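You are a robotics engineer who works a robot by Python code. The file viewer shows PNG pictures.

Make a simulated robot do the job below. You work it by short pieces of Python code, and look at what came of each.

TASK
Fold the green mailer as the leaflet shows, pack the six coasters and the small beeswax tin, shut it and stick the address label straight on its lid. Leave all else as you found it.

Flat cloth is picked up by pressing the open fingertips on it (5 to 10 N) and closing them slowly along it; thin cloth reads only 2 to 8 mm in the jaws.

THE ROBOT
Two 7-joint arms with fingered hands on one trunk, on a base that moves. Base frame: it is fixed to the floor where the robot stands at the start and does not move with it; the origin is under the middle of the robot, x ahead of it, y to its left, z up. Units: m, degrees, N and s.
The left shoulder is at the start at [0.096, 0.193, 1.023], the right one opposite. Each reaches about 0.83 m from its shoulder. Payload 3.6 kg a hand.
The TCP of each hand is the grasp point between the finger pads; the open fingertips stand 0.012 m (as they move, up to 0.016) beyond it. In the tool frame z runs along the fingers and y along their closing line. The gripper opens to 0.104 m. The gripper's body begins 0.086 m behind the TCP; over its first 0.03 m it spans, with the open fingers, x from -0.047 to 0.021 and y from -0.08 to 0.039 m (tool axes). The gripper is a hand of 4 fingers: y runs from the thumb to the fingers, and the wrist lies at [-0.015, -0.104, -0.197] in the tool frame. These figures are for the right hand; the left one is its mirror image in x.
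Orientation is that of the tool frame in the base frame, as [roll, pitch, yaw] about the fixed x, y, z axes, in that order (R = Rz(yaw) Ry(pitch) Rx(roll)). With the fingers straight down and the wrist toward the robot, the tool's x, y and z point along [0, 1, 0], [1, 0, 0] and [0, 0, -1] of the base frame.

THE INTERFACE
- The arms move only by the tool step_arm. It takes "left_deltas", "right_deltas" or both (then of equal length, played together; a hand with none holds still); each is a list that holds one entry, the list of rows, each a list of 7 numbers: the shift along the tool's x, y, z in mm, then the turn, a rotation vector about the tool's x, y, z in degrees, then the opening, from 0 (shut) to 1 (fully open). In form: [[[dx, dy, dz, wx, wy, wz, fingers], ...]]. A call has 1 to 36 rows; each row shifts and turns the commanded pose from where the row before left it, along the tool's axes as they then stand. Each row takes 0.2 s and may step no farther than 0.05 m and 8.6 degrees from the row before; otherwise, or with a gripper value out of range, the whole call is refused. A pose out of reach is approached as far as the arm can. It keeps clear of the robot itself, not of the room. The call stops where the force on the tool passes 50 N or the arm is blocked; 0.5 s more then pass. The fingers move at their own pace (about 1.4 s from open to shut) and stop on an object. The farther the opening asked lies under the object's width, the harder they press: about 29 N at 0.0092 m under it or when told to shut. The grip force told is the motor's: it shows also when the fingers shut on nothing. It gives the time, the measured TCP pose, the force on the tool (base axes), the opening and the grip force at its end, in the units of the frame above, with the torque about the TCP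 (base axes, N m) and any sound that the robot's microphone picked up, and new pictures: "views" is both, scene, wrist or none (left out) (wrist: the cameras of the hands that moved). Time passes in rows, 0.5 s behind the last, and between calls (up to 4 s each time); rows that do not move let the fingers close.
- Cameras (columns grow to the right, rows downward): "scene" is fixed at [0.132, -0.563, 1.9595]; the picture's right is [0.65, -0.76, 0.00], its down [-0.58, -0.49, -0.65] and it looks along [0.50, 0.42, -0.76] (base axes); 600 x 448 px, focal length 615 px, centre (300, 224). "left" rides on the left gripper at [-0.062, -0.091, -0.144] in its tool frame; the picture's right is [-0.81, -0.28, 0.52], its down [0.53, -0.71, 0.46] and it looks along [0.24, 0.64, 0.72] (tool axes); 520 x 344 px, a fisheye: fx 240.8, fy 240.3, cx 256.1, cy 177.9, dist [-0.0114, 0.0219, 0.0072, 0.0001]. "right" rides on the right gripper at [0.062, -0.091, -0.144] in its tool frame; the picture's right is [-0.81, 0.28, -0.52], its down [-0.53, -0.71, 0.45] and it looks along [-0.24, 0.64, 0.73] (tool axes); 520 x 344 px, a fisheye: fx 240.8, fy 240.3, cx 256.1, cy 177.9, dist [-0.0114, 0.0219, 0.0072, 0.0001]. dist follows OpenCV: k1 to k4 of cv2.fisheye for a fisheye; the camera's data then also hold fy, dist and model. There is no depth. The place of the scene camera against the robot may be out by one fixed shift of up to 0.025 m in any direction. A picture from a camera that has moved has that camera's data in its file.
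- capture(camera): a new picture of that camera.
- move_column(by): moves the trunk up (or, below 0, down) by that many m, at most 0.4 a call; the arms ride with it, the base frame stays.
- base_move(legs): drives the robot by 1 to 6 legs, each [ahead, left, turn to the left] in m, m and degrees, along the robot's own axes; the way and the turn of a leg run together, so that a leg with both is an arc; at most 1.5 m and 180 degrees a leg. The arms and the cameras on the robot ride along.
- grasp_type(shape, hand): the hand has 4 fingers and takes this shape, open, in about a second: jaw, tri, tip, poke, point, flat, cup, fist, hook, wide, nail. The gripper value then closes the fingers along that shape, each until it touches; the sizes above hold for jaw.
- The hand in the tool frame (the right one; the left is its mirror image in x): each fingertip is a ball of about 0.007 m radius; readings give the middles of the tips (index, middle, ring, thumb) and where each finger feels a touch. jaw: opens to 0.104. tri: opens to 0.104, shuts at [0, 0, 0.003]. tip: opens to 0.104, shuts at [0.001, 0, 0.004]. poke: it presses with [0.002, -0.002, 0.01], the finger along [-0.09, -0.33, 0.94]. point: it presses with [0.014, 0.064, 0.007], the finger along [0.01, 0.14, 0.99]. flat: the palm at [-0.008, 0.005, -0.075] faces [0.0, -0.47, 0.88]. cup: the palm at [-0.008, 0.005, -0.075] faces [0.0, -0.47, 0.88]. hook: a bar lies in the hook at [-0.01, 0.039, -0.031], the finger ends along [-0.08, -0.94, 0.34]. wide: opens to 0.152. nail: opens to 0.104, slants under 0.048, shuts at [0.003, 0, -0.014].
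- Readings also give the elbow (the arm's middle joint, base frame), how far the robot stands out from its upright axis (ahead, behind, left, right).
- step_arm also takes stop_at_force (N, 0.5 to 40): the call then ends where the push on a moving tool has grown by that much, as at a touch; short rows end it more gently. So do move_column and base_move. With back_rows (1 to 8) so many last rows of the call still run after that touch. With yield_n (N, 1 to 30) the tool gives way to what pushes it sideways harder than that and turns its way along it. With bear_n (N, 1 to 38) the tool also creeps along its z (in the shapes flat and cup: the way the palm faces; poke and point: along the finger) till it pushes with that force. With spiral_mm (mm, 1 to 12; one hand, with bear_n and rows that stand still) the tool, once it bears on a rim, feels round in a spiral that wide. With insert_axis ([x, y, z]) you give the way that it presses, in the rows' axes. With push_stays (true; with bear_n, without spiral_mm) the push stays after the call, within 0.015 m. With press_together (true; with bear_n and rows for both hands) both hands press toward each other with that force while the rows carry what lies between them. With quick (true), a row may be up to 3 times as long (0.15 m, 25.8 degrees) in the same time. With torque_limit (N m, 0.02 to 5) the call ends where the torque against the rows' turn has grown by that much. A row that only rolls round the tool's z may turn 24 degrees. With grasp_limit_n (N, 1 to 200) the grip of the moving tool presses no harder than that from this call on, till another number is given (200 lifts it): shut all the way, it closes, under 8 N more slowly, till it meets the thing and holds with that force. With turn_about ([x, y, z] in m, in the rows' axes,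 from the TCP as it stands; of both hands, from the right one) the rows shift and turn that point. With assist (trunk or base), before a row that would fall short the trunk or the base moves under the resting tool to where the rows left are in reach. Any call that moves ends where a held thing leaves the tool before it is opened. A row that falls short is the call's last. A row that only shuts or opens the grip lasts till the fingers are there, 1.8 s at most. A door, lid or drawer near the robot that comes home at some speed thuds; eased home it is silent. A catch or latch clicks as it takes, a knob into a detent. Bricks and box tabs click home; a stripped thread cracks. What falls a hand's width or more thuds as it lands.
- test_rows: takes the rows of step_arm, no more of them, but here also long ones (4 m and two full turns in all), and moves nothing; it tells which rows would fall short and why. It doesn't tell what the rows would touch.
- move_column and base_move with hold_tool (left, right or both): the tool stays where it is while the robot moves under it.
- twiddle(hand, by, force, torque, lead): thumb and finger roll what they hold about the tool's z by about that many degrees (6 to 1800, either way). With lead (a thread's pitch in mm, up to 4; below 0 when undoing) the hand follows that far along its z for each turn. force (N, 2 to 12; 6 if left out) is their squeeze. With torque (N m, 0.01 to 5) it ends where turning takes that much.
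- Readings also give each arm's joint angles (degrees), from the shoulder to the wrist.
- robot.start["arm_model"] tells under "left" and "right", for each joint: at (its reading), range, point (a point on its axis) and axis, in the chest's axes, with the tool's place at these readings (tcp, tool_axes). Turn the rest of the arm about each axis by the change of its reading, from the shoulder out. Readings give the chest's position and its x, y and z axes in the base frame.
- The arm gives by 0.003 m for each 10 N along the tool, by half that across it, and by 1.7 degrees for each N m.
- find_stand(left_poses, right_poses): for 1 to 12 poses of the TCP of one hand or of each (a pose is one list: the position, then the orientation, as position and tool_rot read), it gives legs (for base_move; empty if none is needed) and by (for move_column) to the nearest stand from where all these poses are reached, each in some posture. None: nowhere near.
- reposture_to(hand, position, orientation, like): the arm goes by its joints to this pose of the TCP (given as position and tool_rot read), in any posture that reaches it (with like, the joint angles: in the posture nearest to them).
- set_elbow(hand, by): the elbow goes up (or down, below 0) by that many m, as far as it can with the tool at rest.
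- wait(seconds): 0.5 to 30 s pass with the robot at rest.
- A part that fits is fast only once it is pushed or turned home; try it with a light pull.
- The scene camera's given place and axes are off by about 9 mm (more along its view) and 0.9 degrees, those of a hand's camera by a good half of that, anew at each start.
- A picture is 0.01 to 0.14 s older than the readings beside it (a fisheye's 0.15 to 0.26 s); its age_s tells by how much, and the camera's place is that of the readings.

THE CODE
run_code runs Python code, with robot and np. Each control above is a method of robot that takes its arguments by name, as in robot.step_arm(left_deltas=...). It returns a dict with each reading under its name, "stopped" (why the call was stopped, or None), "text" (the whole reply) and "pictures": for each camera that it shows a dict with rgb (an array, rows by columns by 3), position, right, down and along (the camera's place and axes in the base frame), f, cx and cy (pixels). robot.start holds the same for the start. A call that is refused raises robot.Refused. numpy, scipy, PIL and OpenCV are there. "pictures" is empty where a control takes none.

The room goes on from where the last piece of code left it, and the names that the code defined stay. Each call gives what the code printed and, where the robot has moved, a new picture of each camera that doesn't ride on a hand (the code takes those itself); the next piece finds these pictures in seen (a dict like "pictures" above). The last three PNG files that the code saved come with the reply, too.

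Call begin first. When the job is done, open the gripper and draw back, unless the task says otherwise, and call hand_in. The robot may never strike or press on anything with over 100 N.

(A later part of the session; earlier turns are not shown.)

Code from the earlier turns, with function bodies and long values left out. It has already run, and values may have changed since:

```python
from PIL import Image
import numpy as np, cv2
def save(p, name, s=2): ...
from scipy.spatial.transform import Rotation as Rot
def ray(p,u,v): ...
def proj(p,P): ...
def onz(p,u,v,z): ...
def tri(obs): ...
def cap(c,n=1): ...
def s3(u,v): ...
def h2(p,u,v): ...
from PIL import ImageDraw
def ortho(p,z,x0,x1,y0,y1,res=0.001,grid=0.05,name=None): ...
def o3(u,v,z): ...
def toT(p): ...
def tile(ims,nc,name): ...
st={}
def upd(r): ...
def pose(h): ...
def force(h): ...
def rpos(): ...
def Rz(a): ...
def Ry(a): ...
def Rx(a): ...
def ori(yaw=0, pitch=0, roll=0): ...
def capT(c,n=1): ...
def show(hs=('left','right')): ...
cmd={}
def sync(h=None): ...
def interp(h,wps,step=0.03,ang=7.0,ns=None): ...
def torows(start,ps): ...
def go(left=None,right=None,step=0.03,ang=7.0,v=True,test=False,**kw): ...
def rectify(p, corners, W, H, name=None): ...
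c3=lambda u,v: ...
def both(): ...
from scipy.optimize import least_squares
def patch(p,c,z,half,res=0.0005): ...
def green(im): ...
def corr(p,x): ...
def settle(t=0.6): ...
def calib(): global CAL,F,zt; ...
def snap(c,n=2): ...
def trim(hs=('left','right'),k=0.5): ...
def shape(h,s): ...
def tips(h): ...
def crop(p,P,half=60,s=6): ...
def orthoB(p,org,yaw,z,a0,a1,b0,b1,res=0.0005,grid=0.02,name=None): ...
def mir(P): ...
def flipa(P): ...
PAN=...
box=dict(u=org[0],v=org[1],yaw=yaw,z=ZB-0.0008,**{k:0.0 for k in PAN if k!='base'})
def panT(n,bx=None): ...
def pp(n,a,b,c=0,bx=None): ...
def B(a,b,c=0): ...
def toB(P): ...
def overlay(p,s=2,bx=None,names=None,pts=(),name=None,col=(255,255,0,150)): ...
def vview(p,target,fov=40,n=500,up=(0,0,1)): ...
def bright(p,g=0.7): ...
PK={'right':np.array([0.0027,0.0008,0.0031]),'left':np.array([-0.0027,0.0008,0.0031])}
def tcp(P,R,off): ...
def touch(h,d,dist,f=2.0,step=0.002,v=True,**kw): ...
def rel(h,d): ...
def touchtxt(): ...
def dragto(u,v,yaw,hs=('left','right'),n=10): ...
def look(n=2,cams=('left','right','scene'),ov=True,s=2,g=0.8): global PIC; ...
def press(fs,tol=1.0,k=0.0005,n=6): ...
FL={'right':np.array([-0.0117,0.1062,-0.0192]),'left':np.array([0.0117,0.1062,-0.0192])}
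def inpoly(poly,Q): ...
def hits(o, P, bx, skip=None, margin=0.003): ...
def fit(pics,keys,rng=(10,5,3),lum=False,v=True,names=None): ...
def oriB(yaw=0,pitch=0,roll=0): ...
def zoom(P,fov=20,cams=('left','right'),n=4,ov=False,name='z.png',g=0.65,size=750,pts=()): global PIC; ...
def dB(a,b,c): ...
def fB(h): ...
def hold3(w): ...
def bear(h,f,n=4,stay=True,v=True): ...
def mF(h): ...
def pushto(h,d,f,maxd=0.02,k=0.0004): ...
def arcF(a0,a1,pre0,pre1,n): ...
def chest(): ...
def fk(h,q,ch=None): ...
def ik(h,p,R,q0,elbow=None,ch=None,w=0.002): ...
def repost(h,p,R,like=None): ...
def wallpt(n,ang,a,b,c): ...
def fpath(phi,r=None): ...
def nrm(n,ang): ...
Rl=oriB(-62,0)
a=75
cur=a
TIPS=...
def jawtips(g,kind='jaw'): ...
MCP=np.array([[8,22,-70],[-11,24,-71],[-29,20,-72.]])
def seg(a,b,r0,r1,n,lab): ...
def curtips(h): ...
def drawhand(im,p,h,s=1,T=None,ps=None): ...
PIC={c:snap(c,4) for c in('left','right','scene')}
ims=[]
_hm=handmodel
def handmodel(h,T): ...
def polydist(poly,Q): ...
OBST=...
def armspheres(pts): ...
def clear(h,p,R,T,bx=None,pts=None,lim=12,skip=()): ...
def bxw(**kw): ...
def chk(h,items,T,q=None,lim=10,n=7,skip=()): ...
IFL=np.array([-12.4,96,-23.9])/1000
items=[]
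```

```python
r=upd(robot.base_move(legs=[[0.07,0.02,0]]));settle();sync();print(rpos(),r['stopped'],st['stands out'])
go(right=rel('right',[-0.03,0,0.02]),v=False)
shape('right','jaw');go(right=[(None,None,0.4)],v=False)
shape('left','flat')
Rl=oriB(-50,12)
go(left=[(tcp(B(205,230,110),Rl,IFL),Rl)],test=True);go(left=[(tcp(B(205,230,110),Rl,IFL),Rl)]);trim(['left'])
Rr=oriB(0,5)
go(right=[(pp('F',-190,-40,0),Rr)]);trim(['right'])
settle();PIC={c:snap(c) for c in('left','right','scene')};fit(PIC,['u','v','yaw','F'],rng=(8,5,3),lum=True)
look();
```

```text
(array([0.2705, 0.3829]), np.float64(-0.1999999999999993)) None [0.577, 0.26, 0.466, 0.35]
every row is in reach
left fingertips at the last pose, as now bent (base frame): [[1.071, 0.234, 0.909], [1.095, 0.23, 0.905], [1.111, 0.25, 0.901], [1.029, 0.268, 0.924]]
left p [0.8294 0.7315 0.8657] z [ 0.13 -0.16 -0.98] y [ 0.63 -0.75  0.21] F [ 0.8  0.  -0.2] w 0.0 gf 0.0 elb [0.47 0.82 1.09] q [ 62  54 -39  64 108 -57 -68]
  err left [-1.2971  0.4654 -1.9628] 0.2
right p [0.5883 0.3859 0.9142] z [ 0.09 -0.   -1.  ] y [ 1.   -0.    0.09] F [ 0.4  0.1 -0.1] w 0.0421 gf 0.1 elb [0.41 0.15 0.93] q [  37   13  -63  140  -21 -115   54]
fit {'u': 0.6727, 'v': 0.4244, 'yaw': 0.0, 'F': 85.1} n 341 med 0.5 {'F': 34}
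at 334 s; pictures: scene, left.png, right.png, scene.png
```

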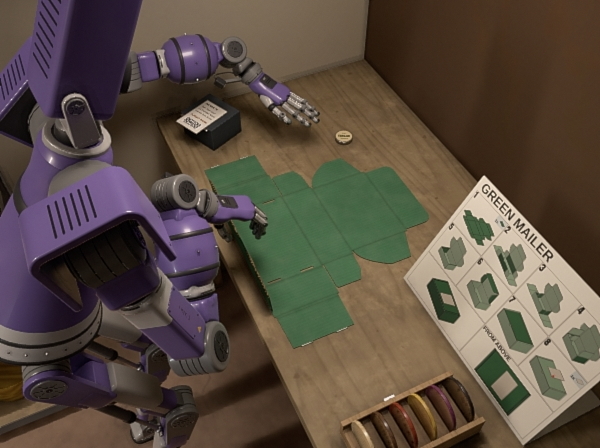

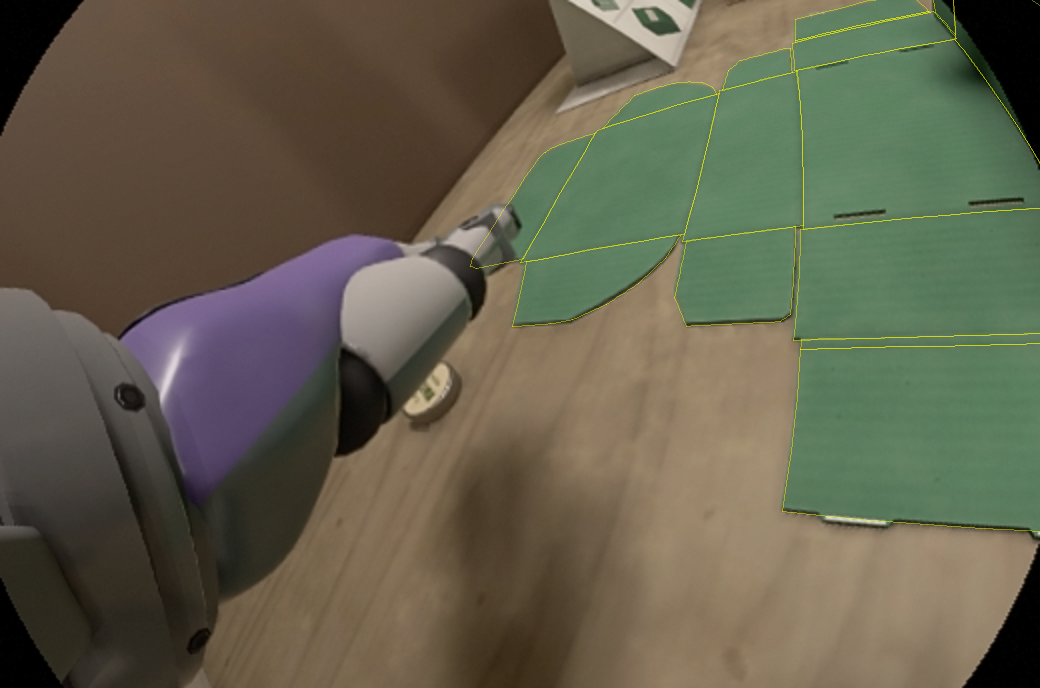

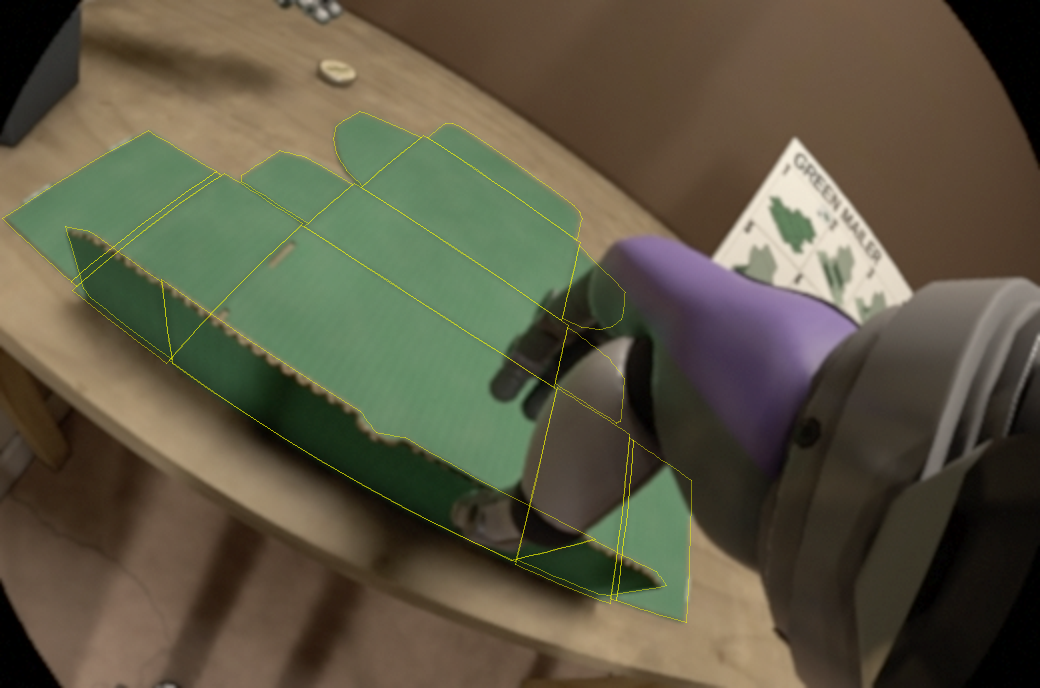

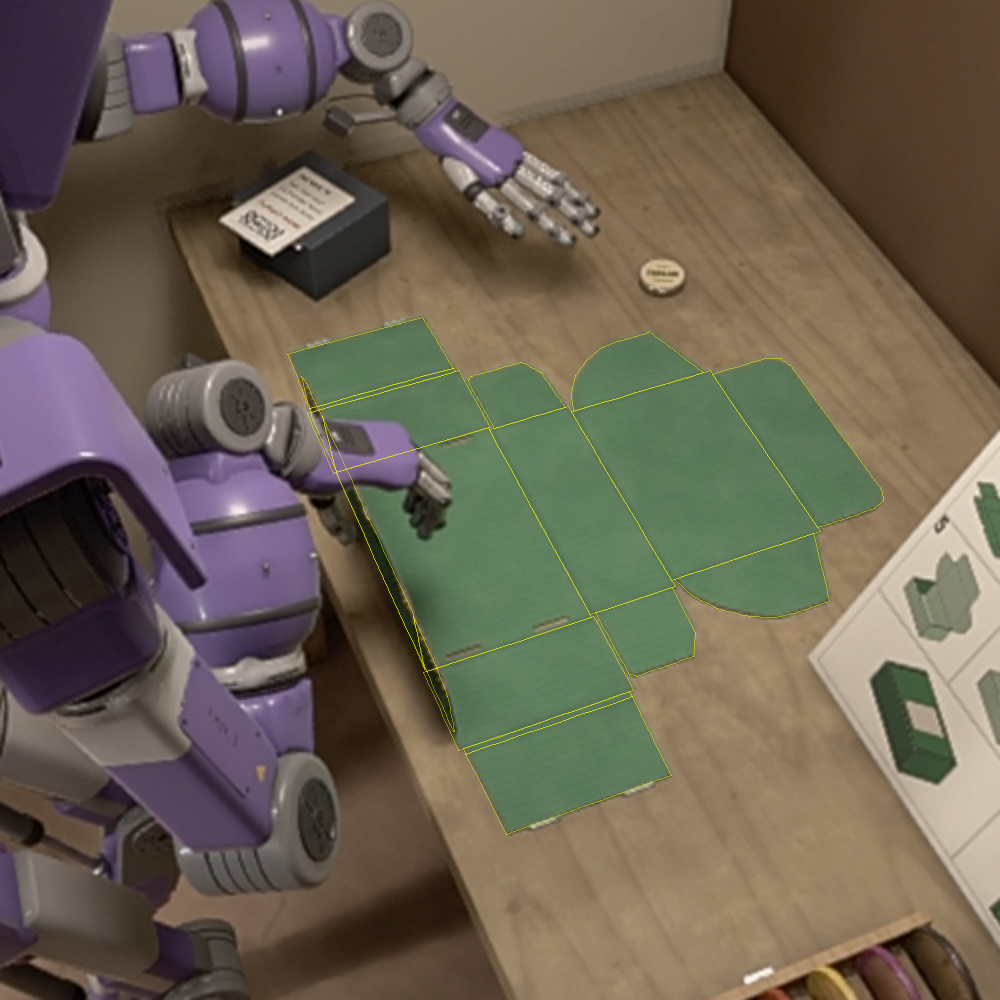

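```python
go(right=[(pp('F',-132,-40,0),Rr)],step=0.02)
go(right=[(None,None,0.0)],grasp_limit_n=20);settle();print(touchtxt(),st['right_fingertips'])
G0=(cmd['right'][0].copy(),cmd['right'][1].copy())
def tilt(G,A,Bq,deg):
    ax=(Bq-A)/np.linalg.norm(Bq-A);R=Rot.from_rotvec(ax*np.radians(deg)).as_matrix();return (A+R@(G[0]-A),R@G[1])
A_,B_=B(74,-287),B(383,-95)
go(right=[tilt(G0,A_,B_,d) for d in np.linspace(0,9,7)[1:]])
look();
```

```text
right p [0.5917 0.3843 0.8587] z [ 0.09 -0.   -1.  ] y [ 1.   -0.    0.09] F [-0.3  0.7  0.4] w 0.0421 gf 0.1 elb [0.38 0.13 0.93] q [  30   16  -62  133  -24 -101   56]
  err right [-0.1873 -0.0924  1.906 ] 0.2
right p [0.5919 0.3847 0.8592] z [ 0.09 -0.   -1.  ] y [1.   0.   0.09] F [0.6 0.4 0. ] w 0.0 gf 20.0 elb [0.38 0.13 0.92] q [  30   16  -62  133  -24 -101   56]
  err right [-0.0387  0.305   2.406 ] 0.2
['right_touch: [[0.0019, -0.0005, 0.0034], [-0.0103, 0.0003, 0.0025], [-0.0275, -0.0013, 0.0011], [-0.0008, -0.0027, 0.002]]'] [[0.0123, 0.004, 0.0039], [-0.0092, 0.004, 0.0033], [-0.0274, 0.0026, -0.0001], [0.0035, -0.0078, 0.0029]]
right p [0.5986 0.3747 0.9024] z [ 0.    0.14 -0.99] y [ 1.   -0.01  0.  ] F [-0.3 -0.  -0.2] w 0.0 gf 19.9 elb [0.39 0.12 0.93] q [  31   16  -51  141   -9 -106   53]
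at 342 s; pictures: scene, left.png, right.png, scene.png
```

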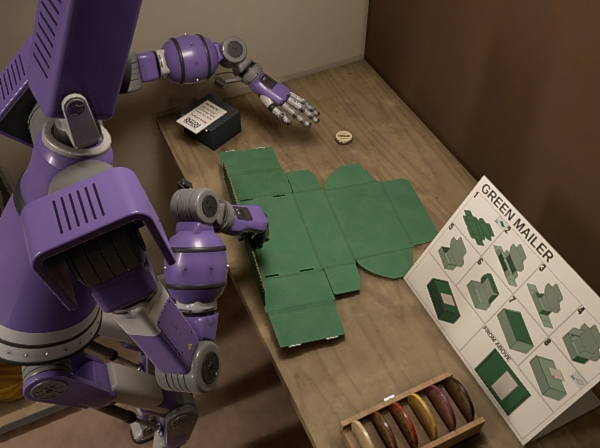

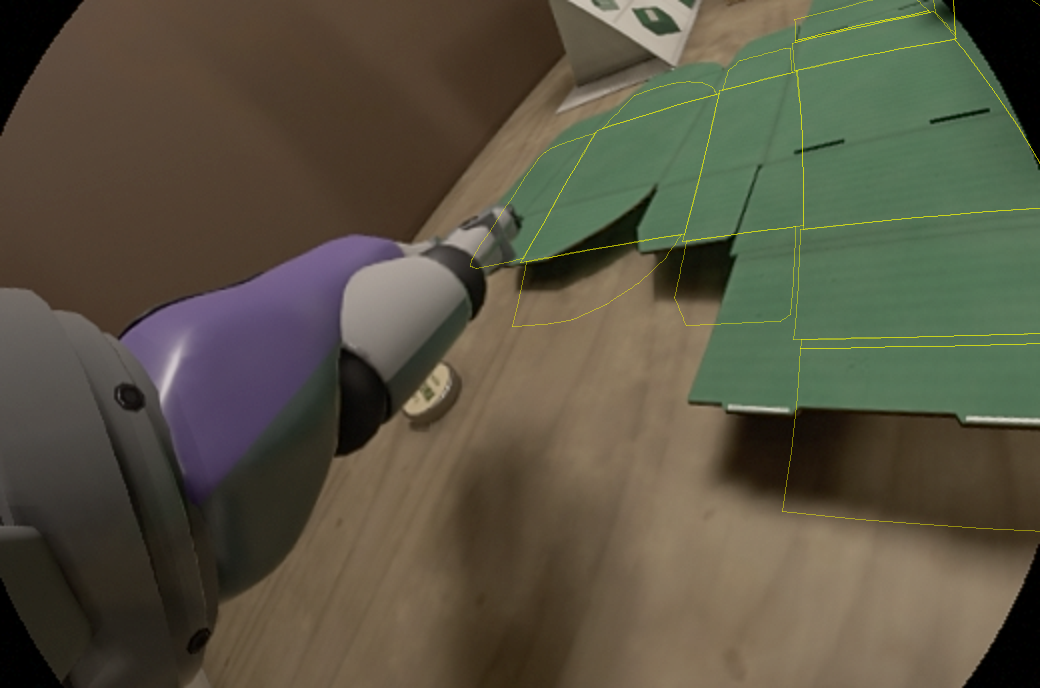

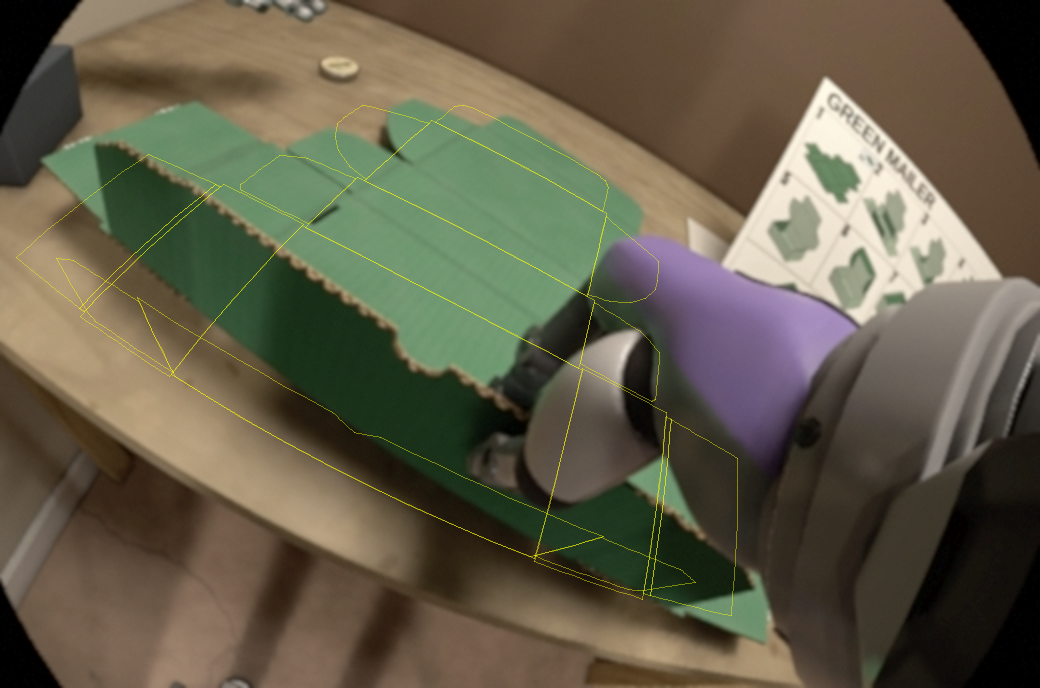

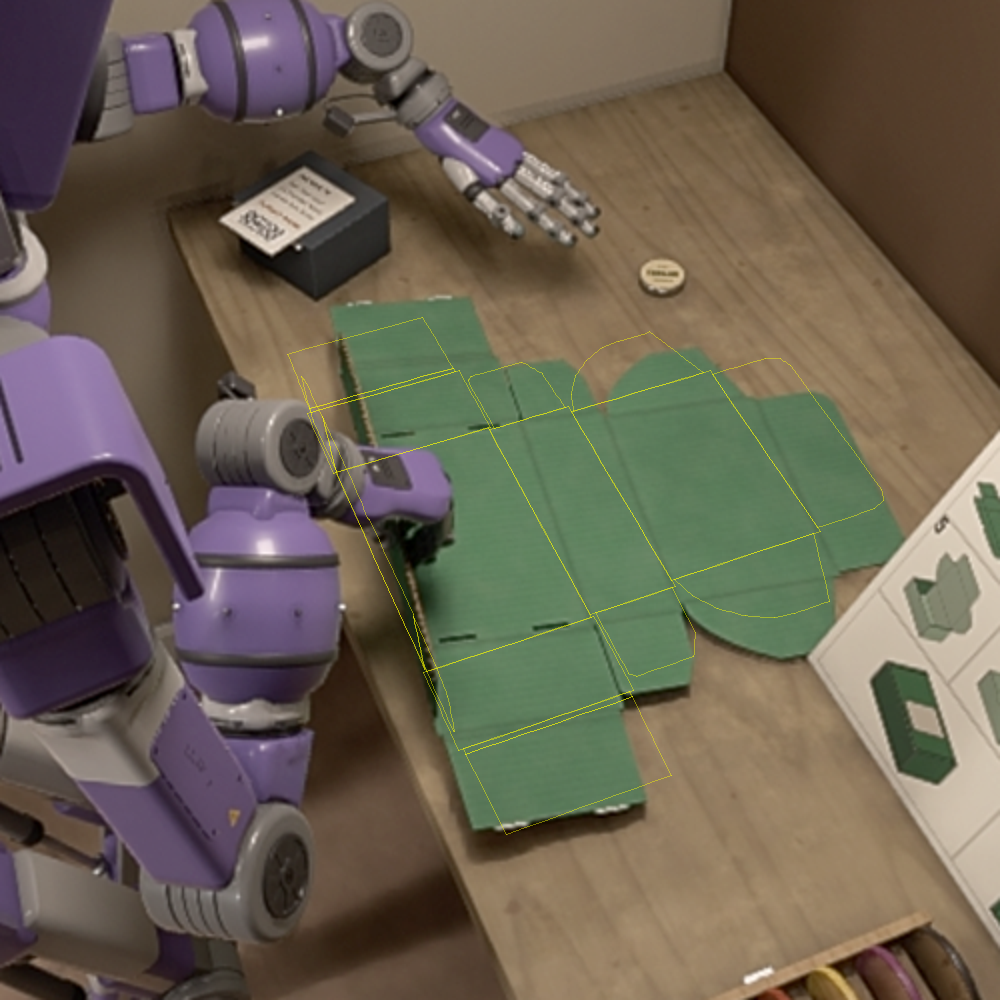

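```python
box.update(roll=0.0,pit=0.0)
_panT=panT
def panT(n,bx=None):
    bx=bx or box;par,h,_=PAN[n]
    if par is None:
        T=np.eye(4);T[:3,:3]=Rz(bx['yaw'])@Ry(bx.get('pit',0))@Rx(bx.get('roll',0));T[:3,3]=[bx['u'],bx['v'],bx['z']];return T
    o=np.array([*h[0],0])/1000;R=Rot.from_rotvec(np.radians(bx[n])*np.array([*h[1],0.])).as_matrix()
    T=np.eye(4);T[:3,:3]=R;T[:3,3]=o-R@o
    return panT(par,bx)@T
def ptfit(obs,keys):
    # obs: (pic,u,v in pic px, panel,a,b)
    sc=np.array([0.001 if k in('u','v','z') else 1.0 for k in keys]);x0=np.array([box[k] for k in keys])
    def res(x):
        bx=bxw(**dict(zip(keys,x0+x*sc)));return np.concatenate([proj(p,pp(n,a,b,0,bx))-[u,v] for p,u,v,n,a,b in obs]+[x*0.02])
    s=least_squares(res,np.zeros(len(keys)),loss='soft_l1');box.update(zip(keys,map(float,x0+s.x*sc)));print({k:round(box[k],4) for k in keys},abs(s.fun[:-len(keys)]).round(1))
SV=vview(PIC['scene'],B(40,0,40),34,500)
L_,R_=PIC['left'],PIC['right']
ptfit([(*h2(SV,331,307),'iL',-71,287.5),(*h2(SV,472,297),'iL',71,287.5),(*h2(SV,472,829),'iR',-71,-287.5),(*h2(SV,646,803),'iR',71,-287.5),(*h2(SV,608,413),'lid',157.5,110),(*h2(SV,683,604),'lid',157.5,-110),
 (*h2(L_,688,402),'iL',71,287.5),(*h2(L_,657,184),'lid',157.5,110),(*h2(L_,820,146),'base',40.5,114),(*h2(L_,960,116),'base',-40.5,114),(*h2(R_,42,159),'iL',-71,287.5),(*h2(R_,199,102),'iL',71,287.5),(*h2(R_,767,643),'iR',-71,-287.5)],['u','v','z','yaw','roll','pit'])
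fit(PIC,['u','v','z','yaw','roll','pit','F','B','lid','sL','sR'],rng=(10,5,3),lum=True)
print(pp('wR',275,-182),pp('wL',240,182),pp('tuck',383,-87))
```

```text
{'u': 0.6774, 'v': 0.4094, 'z': 0.8384, 'yaw': -6.6509, 'roll': 2.5264, 'pit': 7.6527} [2.8 1.  2.6 1.7 0.5 0.5 0.9 1.7 3.1 1.6 2.8 0.3 3.1 1.4 2.3 0.1 1.1 0.4 1.2 0.6 0.2 1.1 0.3 0.6 0.5 3.2]
fit {'u': 0.6777, 'v': 0.4082, 'z': 0.8361, 'yaw': -6.8, 'roll': 2.8, 'pit': 7.5, 'F': 75.8, 'B': 2.6, 'lid': 1.1, 'sL': -0.2, 'sR': 0.6} n 319 med 0.42 {'F': 40, 'B': 2, 'lid': 6, 'sL': 11, 'sR': 13}
[0.927  0.1951 0.8025] [0.9374 0.5601 0.8224] [1.0457 0.2763 0.7999]
at 342 s; pictures: none, as the robot has not moved
```

```python
p,R=cmd['right']
go(right=[(p+[0,0.012,0.0],Rz(7)@R,None,5),(p+[0,0.012,0.012],Rx(10)@Rz(7)@R,None,5)])
box.update(yaw=0,v=0.42,roll=8,z=0.845)
settle();PIC={c:snap(c) for c in('left','right','scene')}
fit(PIC,['u','v','z','yaw','roll','pit'],rng=(30,20,10,5))
fit(PIC,['u','v','z','yaw','roll','pit','F','B','lid','sL','sR'],rng=(10,5,3),lum=True)
print(pp('wR',275,-182),pp('wL',240,182),pp('tuck',383,-87))
look(cams=('left','scene'));
```

```text
right p [0.599  0.3859 0.9151] z [-0.01  0.31 -0.95] y [0.99 0.11 0.02] F [-0.1 -0.9  0.6] w 0.0 gf 19.6 elb [0.37 0.1  0.93] q [ 28  20 -44 144   3 -94  52]
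  err right [0.5716 0.0285 1.3928] 0.3
fit {'u': 0.6718, 'v': 0.4341, 'z': 0.8522, 'yaw': -0.0, 'roll': 8.0, 'pit': 8.4} n 290 med 0.49 {}
fit {'u': 0.6725, 'v': 0.4344, 'z': 0.8513, 'yaw': -0.1, 'roll': 7.8, 'pit': 7.6, 'F': 72.5, 'B': 1.8, 'lid': 0.8, 'sL': 0.5, 'sR': 0.0} n 339 med 0.44 {'F': 44, 'B': 3, 'lid': 8, 'sL': 12, 'sR': 17}
[0.9425 0.2527 0.798 ] [0.9146 0.6136 0.8501] [1.0519 0.346  0.8012]
at 345 s; pictures: scene, left.png, scene.png
```

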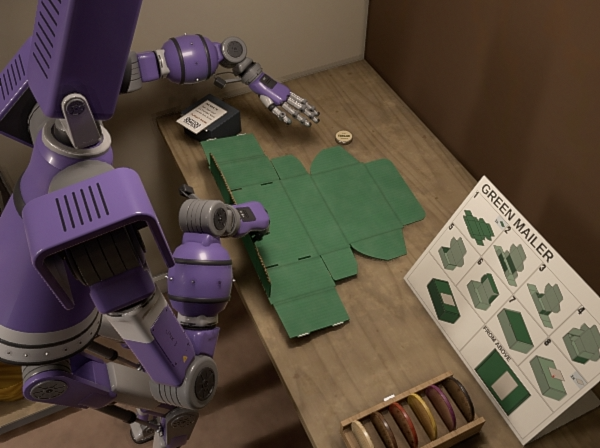

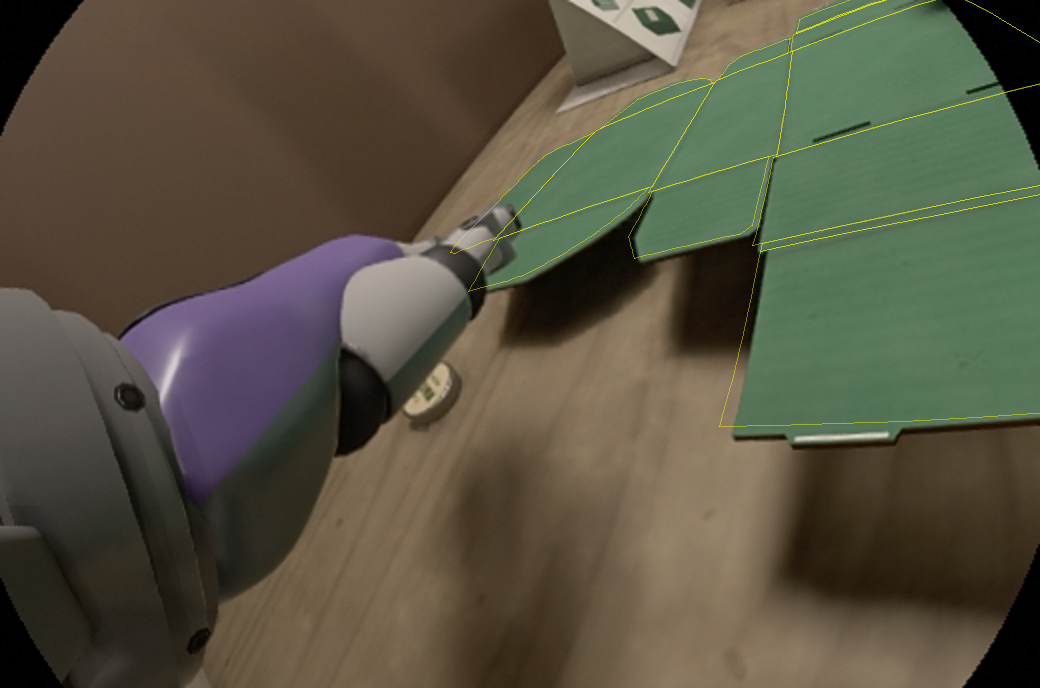

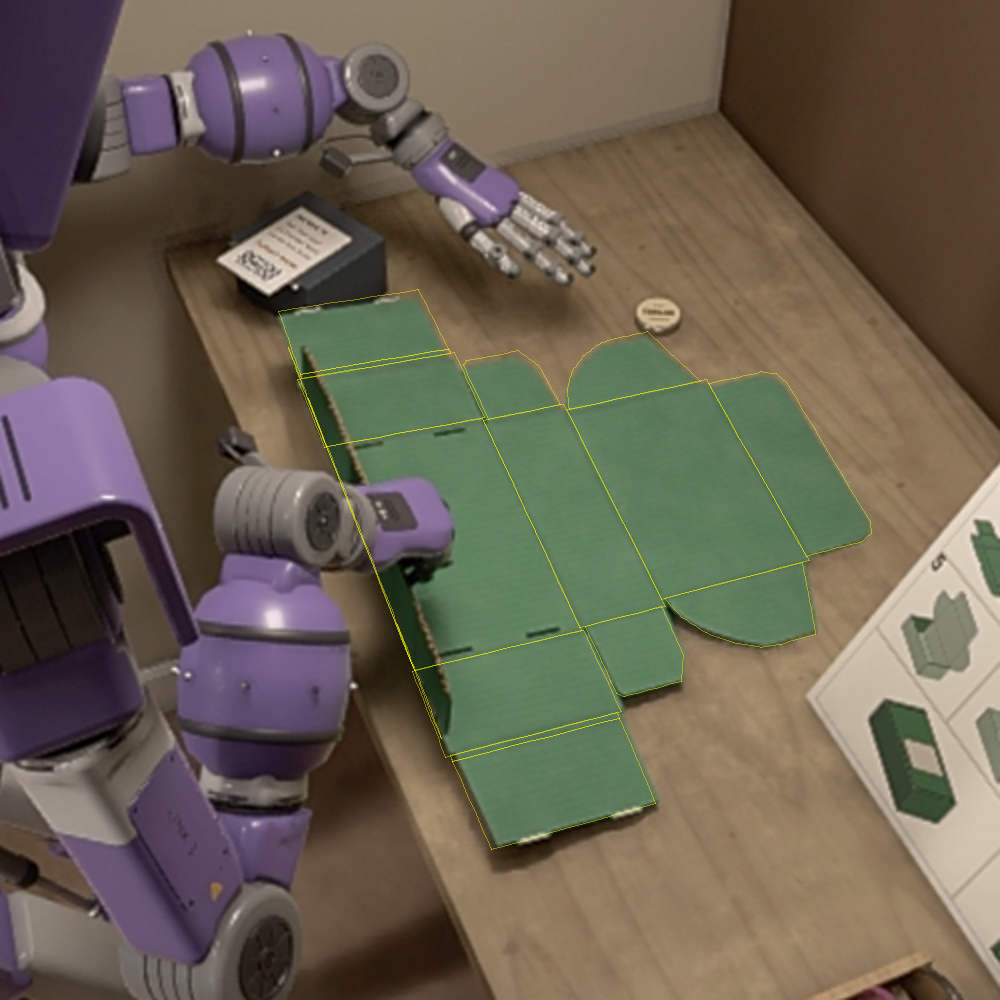

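```python
Rl=ori(-62,10)
hd=Rl[:,1]*[1,1,0];hd/=np.linalg.norm(hd)
Pt=np.array([0.905,0.578,0.816])
items=[(k,tcp(P,Rl,IFL),Rl,box) for k,P in enumerate([Pt-hd*0.07+[0,0,0.06],Pt-hd*0.07+[0,0,0.005],Pt-hd*0.035,Pt])]
chk('left',items,TIPS['flat'],lim=20);
```

```text
0 ikerr 0 [ 72  43 -42  41 107 -70 -87] elb [0.52 0.77 1.08] 
1 ikerr 2 [  78   31  -42   12  107  -72 -106] elb [0.56 0.72 1.09] table/middletip:10 disp/cam:12 table/indextip:13 table/middle:14 table/ringtip:14 table/index:17 table/ring:17
2 ikerr 3 [  79   28  -43   11  106  -69 -104] elb [0.57 0.7  1.08] table/middletip:5 table/indextip:8 table/middle:9 table/ringtip:9 table/index:12 table/ring:12
3 ikerr 3 [  80   24  -44   11  106  -66 -102] elb [0.58 0.69 1.08] wL/index:4 table/middletip:5 wL/middle:5 table/indextip:8 table/middle:9 table/ringtip:9 table/index:12
at 345 s; pictures: none, as the robot has not moved
```

```python
Rl=ori(-50,10)
hd=Rl[:,1]*[1,1,0];hd/=np.linalg.norm(hd)
Pt=np.array([0.903,0.580,0.816])
items=[(k,tcp(P,Rl,IFL),Rl,box) for k,P in enumerate([Pt-hd*0.065+[0,0.01,0.06],Pt-hd*0.065+[0,0.01,0.005],Pt-hd*0.035,Pt])]
chk('left',items,TIPS['flat'],lim=20);
```

```text
0 ikerr 0 [ 58  55 -41  68 106 -52 -66] elb [0.45 0.82 1.08] 
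1 ikerr 0 [ 56  48 -40  57 108 -52 -76] elb [0.47 0.79 1.05] disp/cuff:8 table/middletip:10 table/indextip:13 table/middle:14 table/ringtip:14 iL/thenar:16 table/index:17
2 ikerr 0 [ 59  44 -43  56 104 -50 -73] elb [0.48 0.78 1.05] table/middletip:5 iL/cam:7 table/indextip:8 table/middle:9 table/ringtip:9 table/index:12 table/ring:12
3 ikerr 0 [ 63  39 -45  52 102 -49 -71] elb [0.5  0.76 1.04] wL/index:4 table/middletip:5 iL/cam:7 wL/middle:7 table/indextip:8 table/middle:9 table/ringtip:9
at 345 s; pictures: none, as the robot has not moved
```

```python
Rl=ori(-54,9)
hd=Rl[:,1]*[1,1,0];hd/=np.linalg.norm(hd)
items=[(k,tcp(P,Rl,IFL),Rl,box) for k,P in enumerate([Pt-hd*0.058+[0,0.008,0.06],Pt-hd*0.055+[0,0.006,0.008],Pt-hd*0.03+[0,0,0.002],Pt])]
chk('left',items,TIPS['flat'],lim=12)
go(left=[items[0][1:3]]);trim(['left'])
go(left=[it[1:3] for it in items[1:]],step=0.008,stop_at_force=5)
print(tips('left'),touchtxt())
look(cams=('left','scene'));
```

```text
0 ikerr 0 [ 63  51 -42  61 106 -58 -71] elb [0.48 0.8  1.08] 
1 ikerr 0 [ 62  44 -42  50 106 -57 -80] elb [0.49 0.78 1.06] 
2 ikerr 0 [ 64  41 -43  48 104 -56 -78] elb [0.5  0.76 1.05] table/middletip:7 table/indextip:10 table/middle:11 table/ringtip:11
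3 ikerr 0 [ 67  37 -45  44 103 -55 -78] elb [0.52 0.74 1.05] wL/index:4 table/middletip:5 wL/middle:6 table/indextip:8 table/middle:9 table/ringtip:9 iL/cam:10
left p [0.825  0.7157 0.8356] z [ 0.09 -0.13 -0.99] y [ 0.58 -0.8   0.15] F [ 0.5  0.4 -0.5] w 0.0 gf 0.0 elb [0.48 0.8  1.08] q [ 62  51 -41  61 105 -59 -71]
  err left [-0.4024 -0.236  -1.7765] 0.1
left p [0.859  0.6618 0.7796] z [ 0.09 -0.13 -0.99] y [ 0.58 -0.8   0.15] F [-0.8 -0.   0.7] w 0.0 gf 0.0 elb [0.52 0.75 1.05] q [ 66  37 -42  45 101 -55 -77]
  err left [-0.5012  0.8348  2.2235] 0.1
[[0.9034 0.5821 0.8176]
 [0.9279 0.5863 0.8153]
 [0.9399 0.6053 0.8187]
 [0.8549 0.5995 0.8346]] ['left_touch: [-, [0.0075, 0.0789, -0.0558], -, -]', 'right_touch: [[0.0058, 0.0012, 0.0046], [-0.0097, -0.0003, 0.0027], [-0.0268, -0.002, -0.0002], [-0.0007, -0.0023, 0.0016]]']
at 351 s; pictures: scene, left.png, scene.png
```

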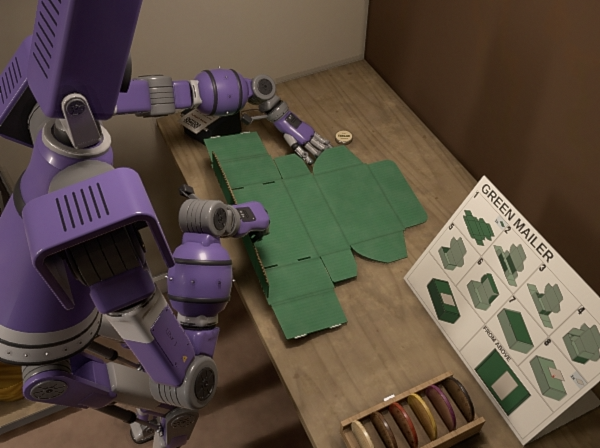

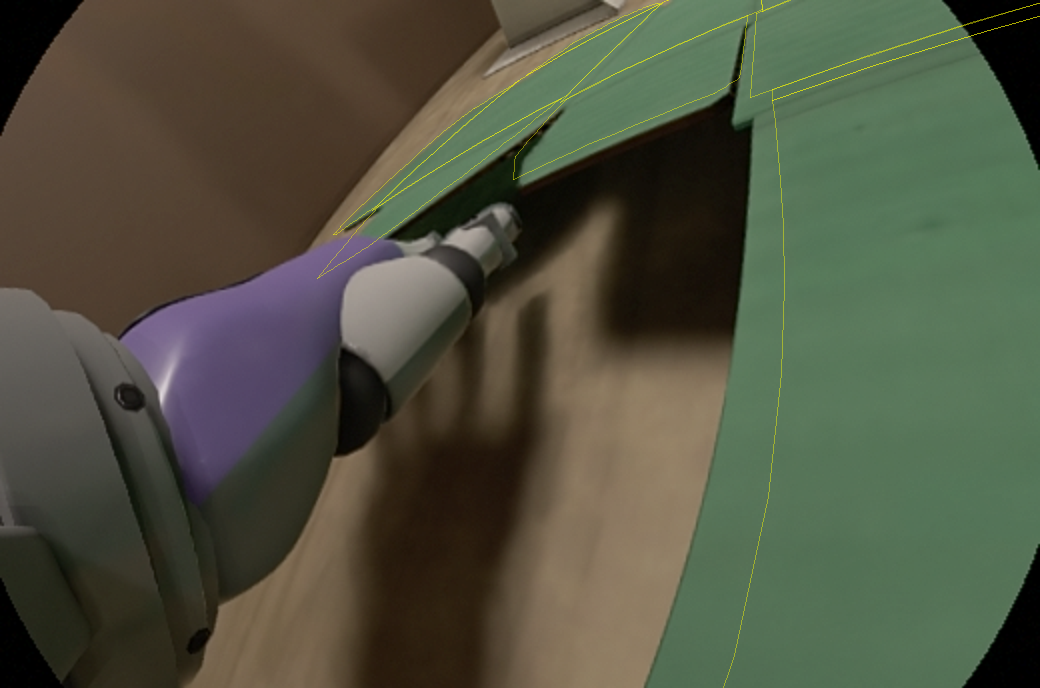

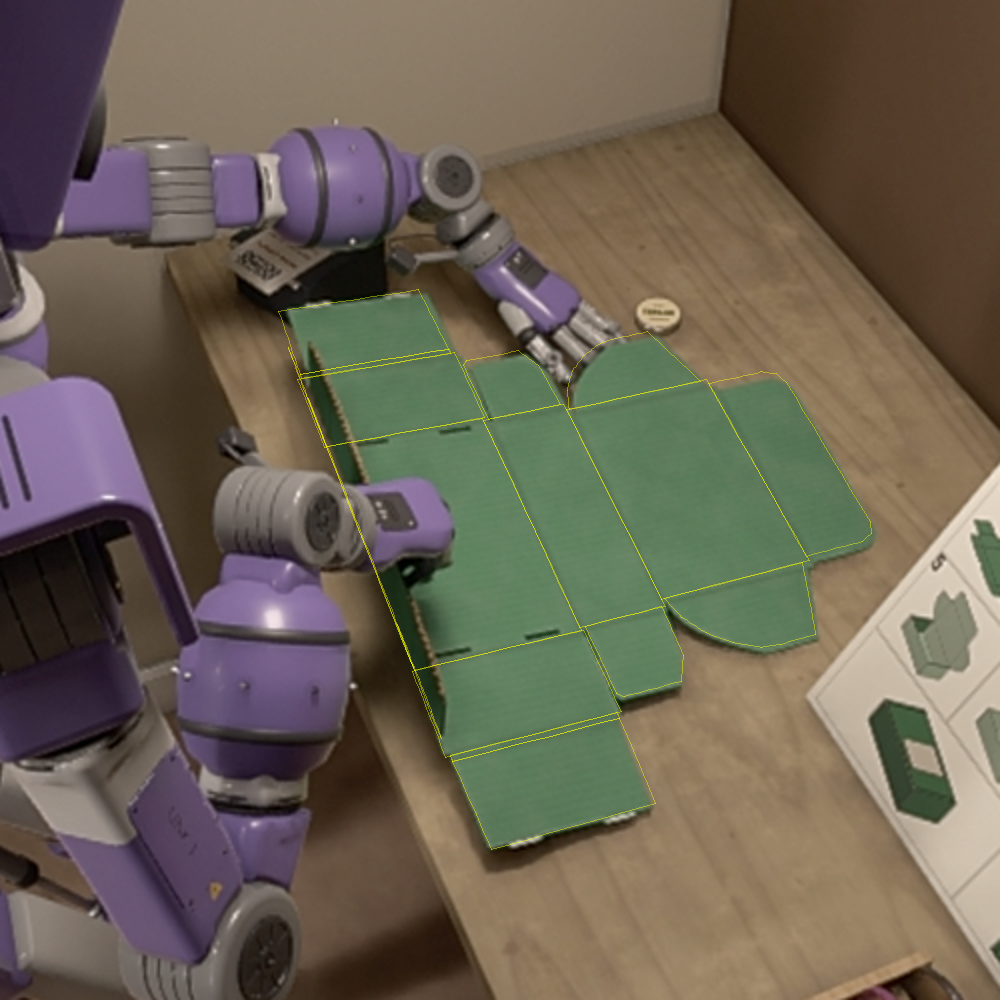

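```python
p,R=cmd['right']
go(right=[(np.array([0.594,0.390,0.872]),Rx(-8)@Ry(-3)@R,None,8)])
touch('right',[0,0,-1],0.02,2.5)
box.update(roll=1,pit=-1,z=0.805,B=10,F=80,lid=2,v=0.43)
settle();PIC={c:snap(c) for c in('left','right','scene')}
fit(PIC,['u','v','z','yaw','roll','pit','B'],rng=(25,15,8))
fit(PIC,['u','v','z','yaw','roll','pit','F','B','lid','wL'],rng=(10,5,3),lum=True)
look(cams=('left','scene'));print(touchtxt())
```

```text
right p [0.5945 0.3906 0.8739] z [ 0.04  0.17 -0.98] y [0.99 0.12 0.06] F [ 0.  -1.3  0.2] w 0.0 gf 20.3 elb [0.37 0.1  0.93] q [ 27  20 -52 138 -10 -91  52]
  err right [0.4517 0.5827 1.9   ] 0.4
right p [0.5937 0.3913 0.8598] z [ 0.03  0.17 -0.98] y [0.99 0.12 0.06] F [ 0.2 -0.2 -0.5] w 0.0 gf 20.1 elb [0.36 0.1  0.93] q [ 26  21 -53 136 -10 -88  52]
STOPPED stopped in row 9 (right hand): the force on the tool changed by as much as was asked; the commanded pose now lies on the row's line, as far along as the tool got
fit {'u': 0.6761, 'v': 0.4306, 'z': 0.8092, 'yaw': -1.9, 'roll': 1.6, 'pit': -3.8, 'B': 1.9} n 269 med 0.61 {'B': 0}
fit {'u': 0.6758, 'v': 0.4305, 'z': 0.8096, 'yaw': -2.0, 'roll': 1.4, 'pit': -4.0, 'F': 82.0, 'B': 1.8, 'lid': 1.5, 'wL': 5.6} n 263 med 0.45 {'F': 31, 'B': 0, 'lid': 4, 'wL': 18}
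['left_touch: [[-0.0126, 0.0796, -0.0507], -, -, -]', 'right_touch: [[0.0059, 0.0012, 0.0046], [-0.0106, -0.0004, 0.0044], [-0.0273, -0.0044, 0.0008], [-0.0008, -0.0032, 0.0013]]']
at 357 s; pictures: scene, left.png, scene.png
```

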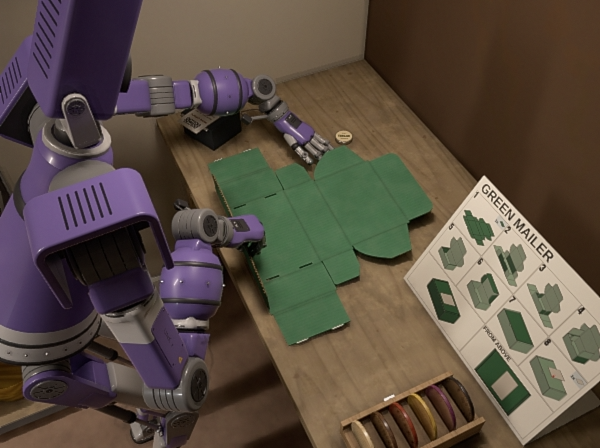

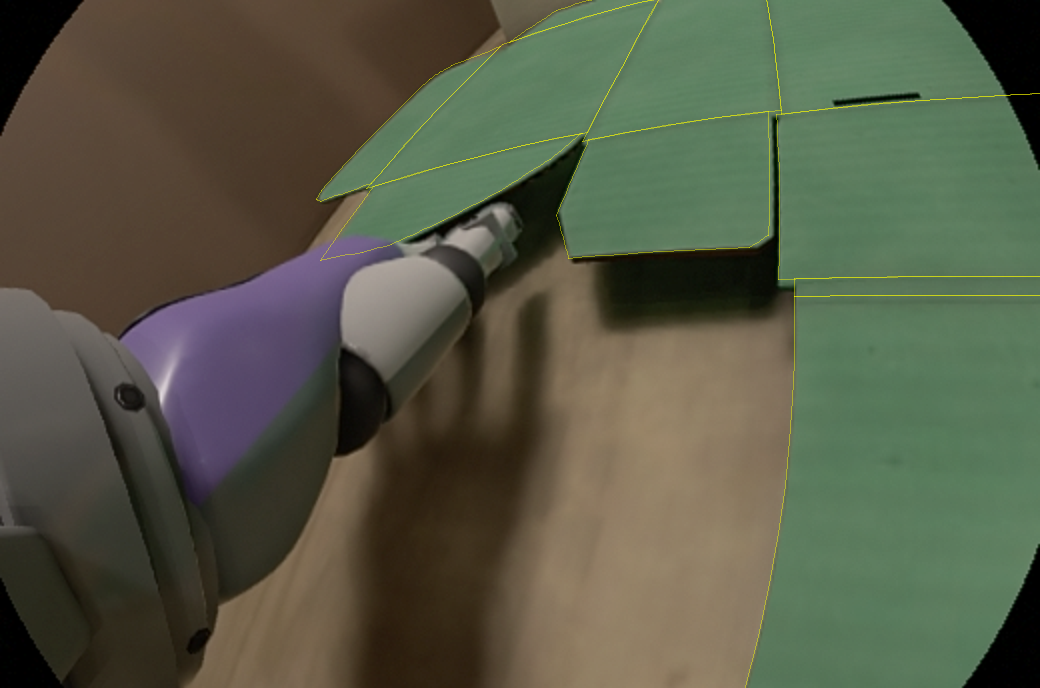

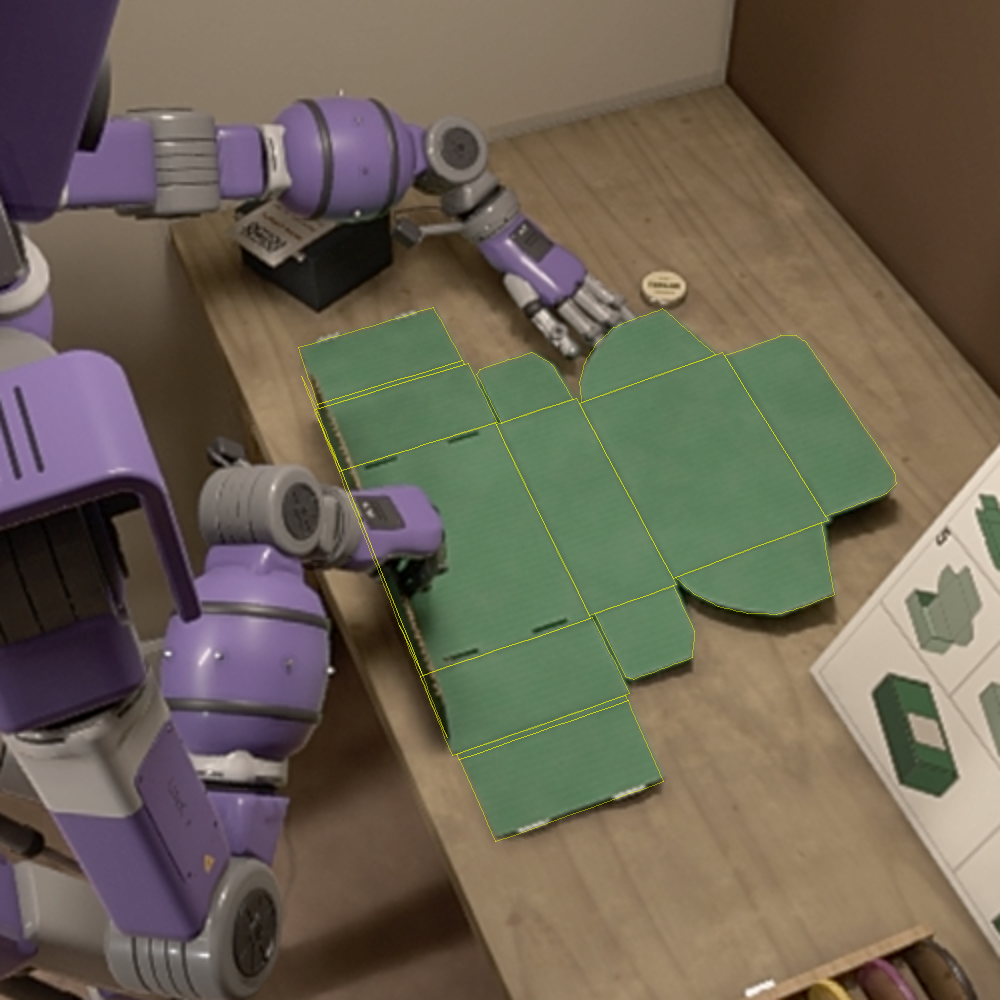

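```python
go(right=[(None,None,0.35)],v=False,grasp_limit_n=200);go(right=rel('right',[-0.003,0,0.06]),v=False);sync('right')
flatbx=bxw(z=0.801,roll=0,pit=0,F=85,B=124,lid=14,wL=15)
def Bf(a,b,c): return pp('base',a,b,c,flatbx)
for yw,pt,a,b in[(90,5,-10,-75),(80,5,-10,-75),(90,0,-15,-95),(85,10,-12,-85)]:
    R=ori(yw+box['yaw'],pt)
    print(yw,pt,a,b);chk('right',[(0,tcp(Bf(a,b,8),R,FL['right']),R,flatbx)],TIPS['flat'],q=np.array([70,50,-70,110,70,-50,-30.]),lim=20,skip=('base','table','sR','tR','iR'))
```

```text
90 5 -10 -75
0 ikerr 0 [ 57  54 -66 101  93 -47 -62] elb [ 0.45 -0.05  1.06] eFR/thumbtip:8 eFR/thumb:9 eBR/palm:10 F/thumbtip:11 eFR/thenar:15 F/thumb:17 eBR/ring:17
80 5 -10 -75
0 ikerr 0 [ 57  59 -71 109  83 -36 -44] elb [ 0.44 -0.06  1.08] eFR/thenar:-2 eFR/thumb:-2 F/thumbtip:0 eFR/thumbtip:0 F/thumb:3 wR/palm:19
90 0 -15 -95
0 ikerr 0 [ 61  57 -69 105  89 -49 -56] elb [ 0.45 -0.06  1.08] eFR/thumb:4 eFR/thumbtip:4 eFR/thenar:11 eBR/palm:19 wR/palm:20
85 10 -12 -85
0 ikerr 0 [ 50  57 -62 102  99 -41 -67] elb [ 0.43 -0.06  1.06] eFR/thumb:1 eFR/thumbtip:1 eFR/thenar:3 F/thumbtip:11 F/thumb:19
at 360 s; pictures: scene
```

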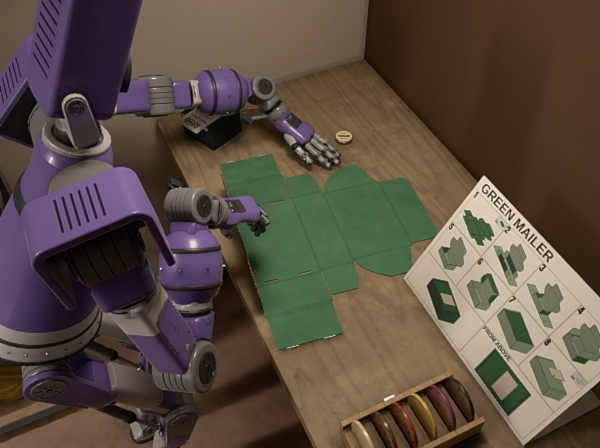

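```python
box.update(z=0.801,roll=0,pit=0,B=0,lid=0,wL=0,sL=0,sR=0,F=85,yaw=-9,u=0.675,v=0.415)
settle();PIC={c:snap(c) for c in('left','right','scene')}
fit(PIC,['u','v','yaw'],rng=(25,15,8,4));fit(PIC,['u','v','yaw','F'],rng=(6,3),lum=True)
print(pp('wR',275,-182),pp('wR',222,-180));print(touchtxt())
look();
```

```text
fit {'u': 0.6801, 'v': 0.4219, 'yaw': -7.4} n 314 med 0.57 {}
fit {'u': 0.6799, 'v': 0.4219, 'yaw': -7.5, 'F': 86.2} n 322 med 0.51 {'F': 44}
[0.9289 0.2057 0.801 ] [0.8766 0.2146 0.801 ]
[]
at 361 s; pictures: scene, left.png, right.png, scene.png
```

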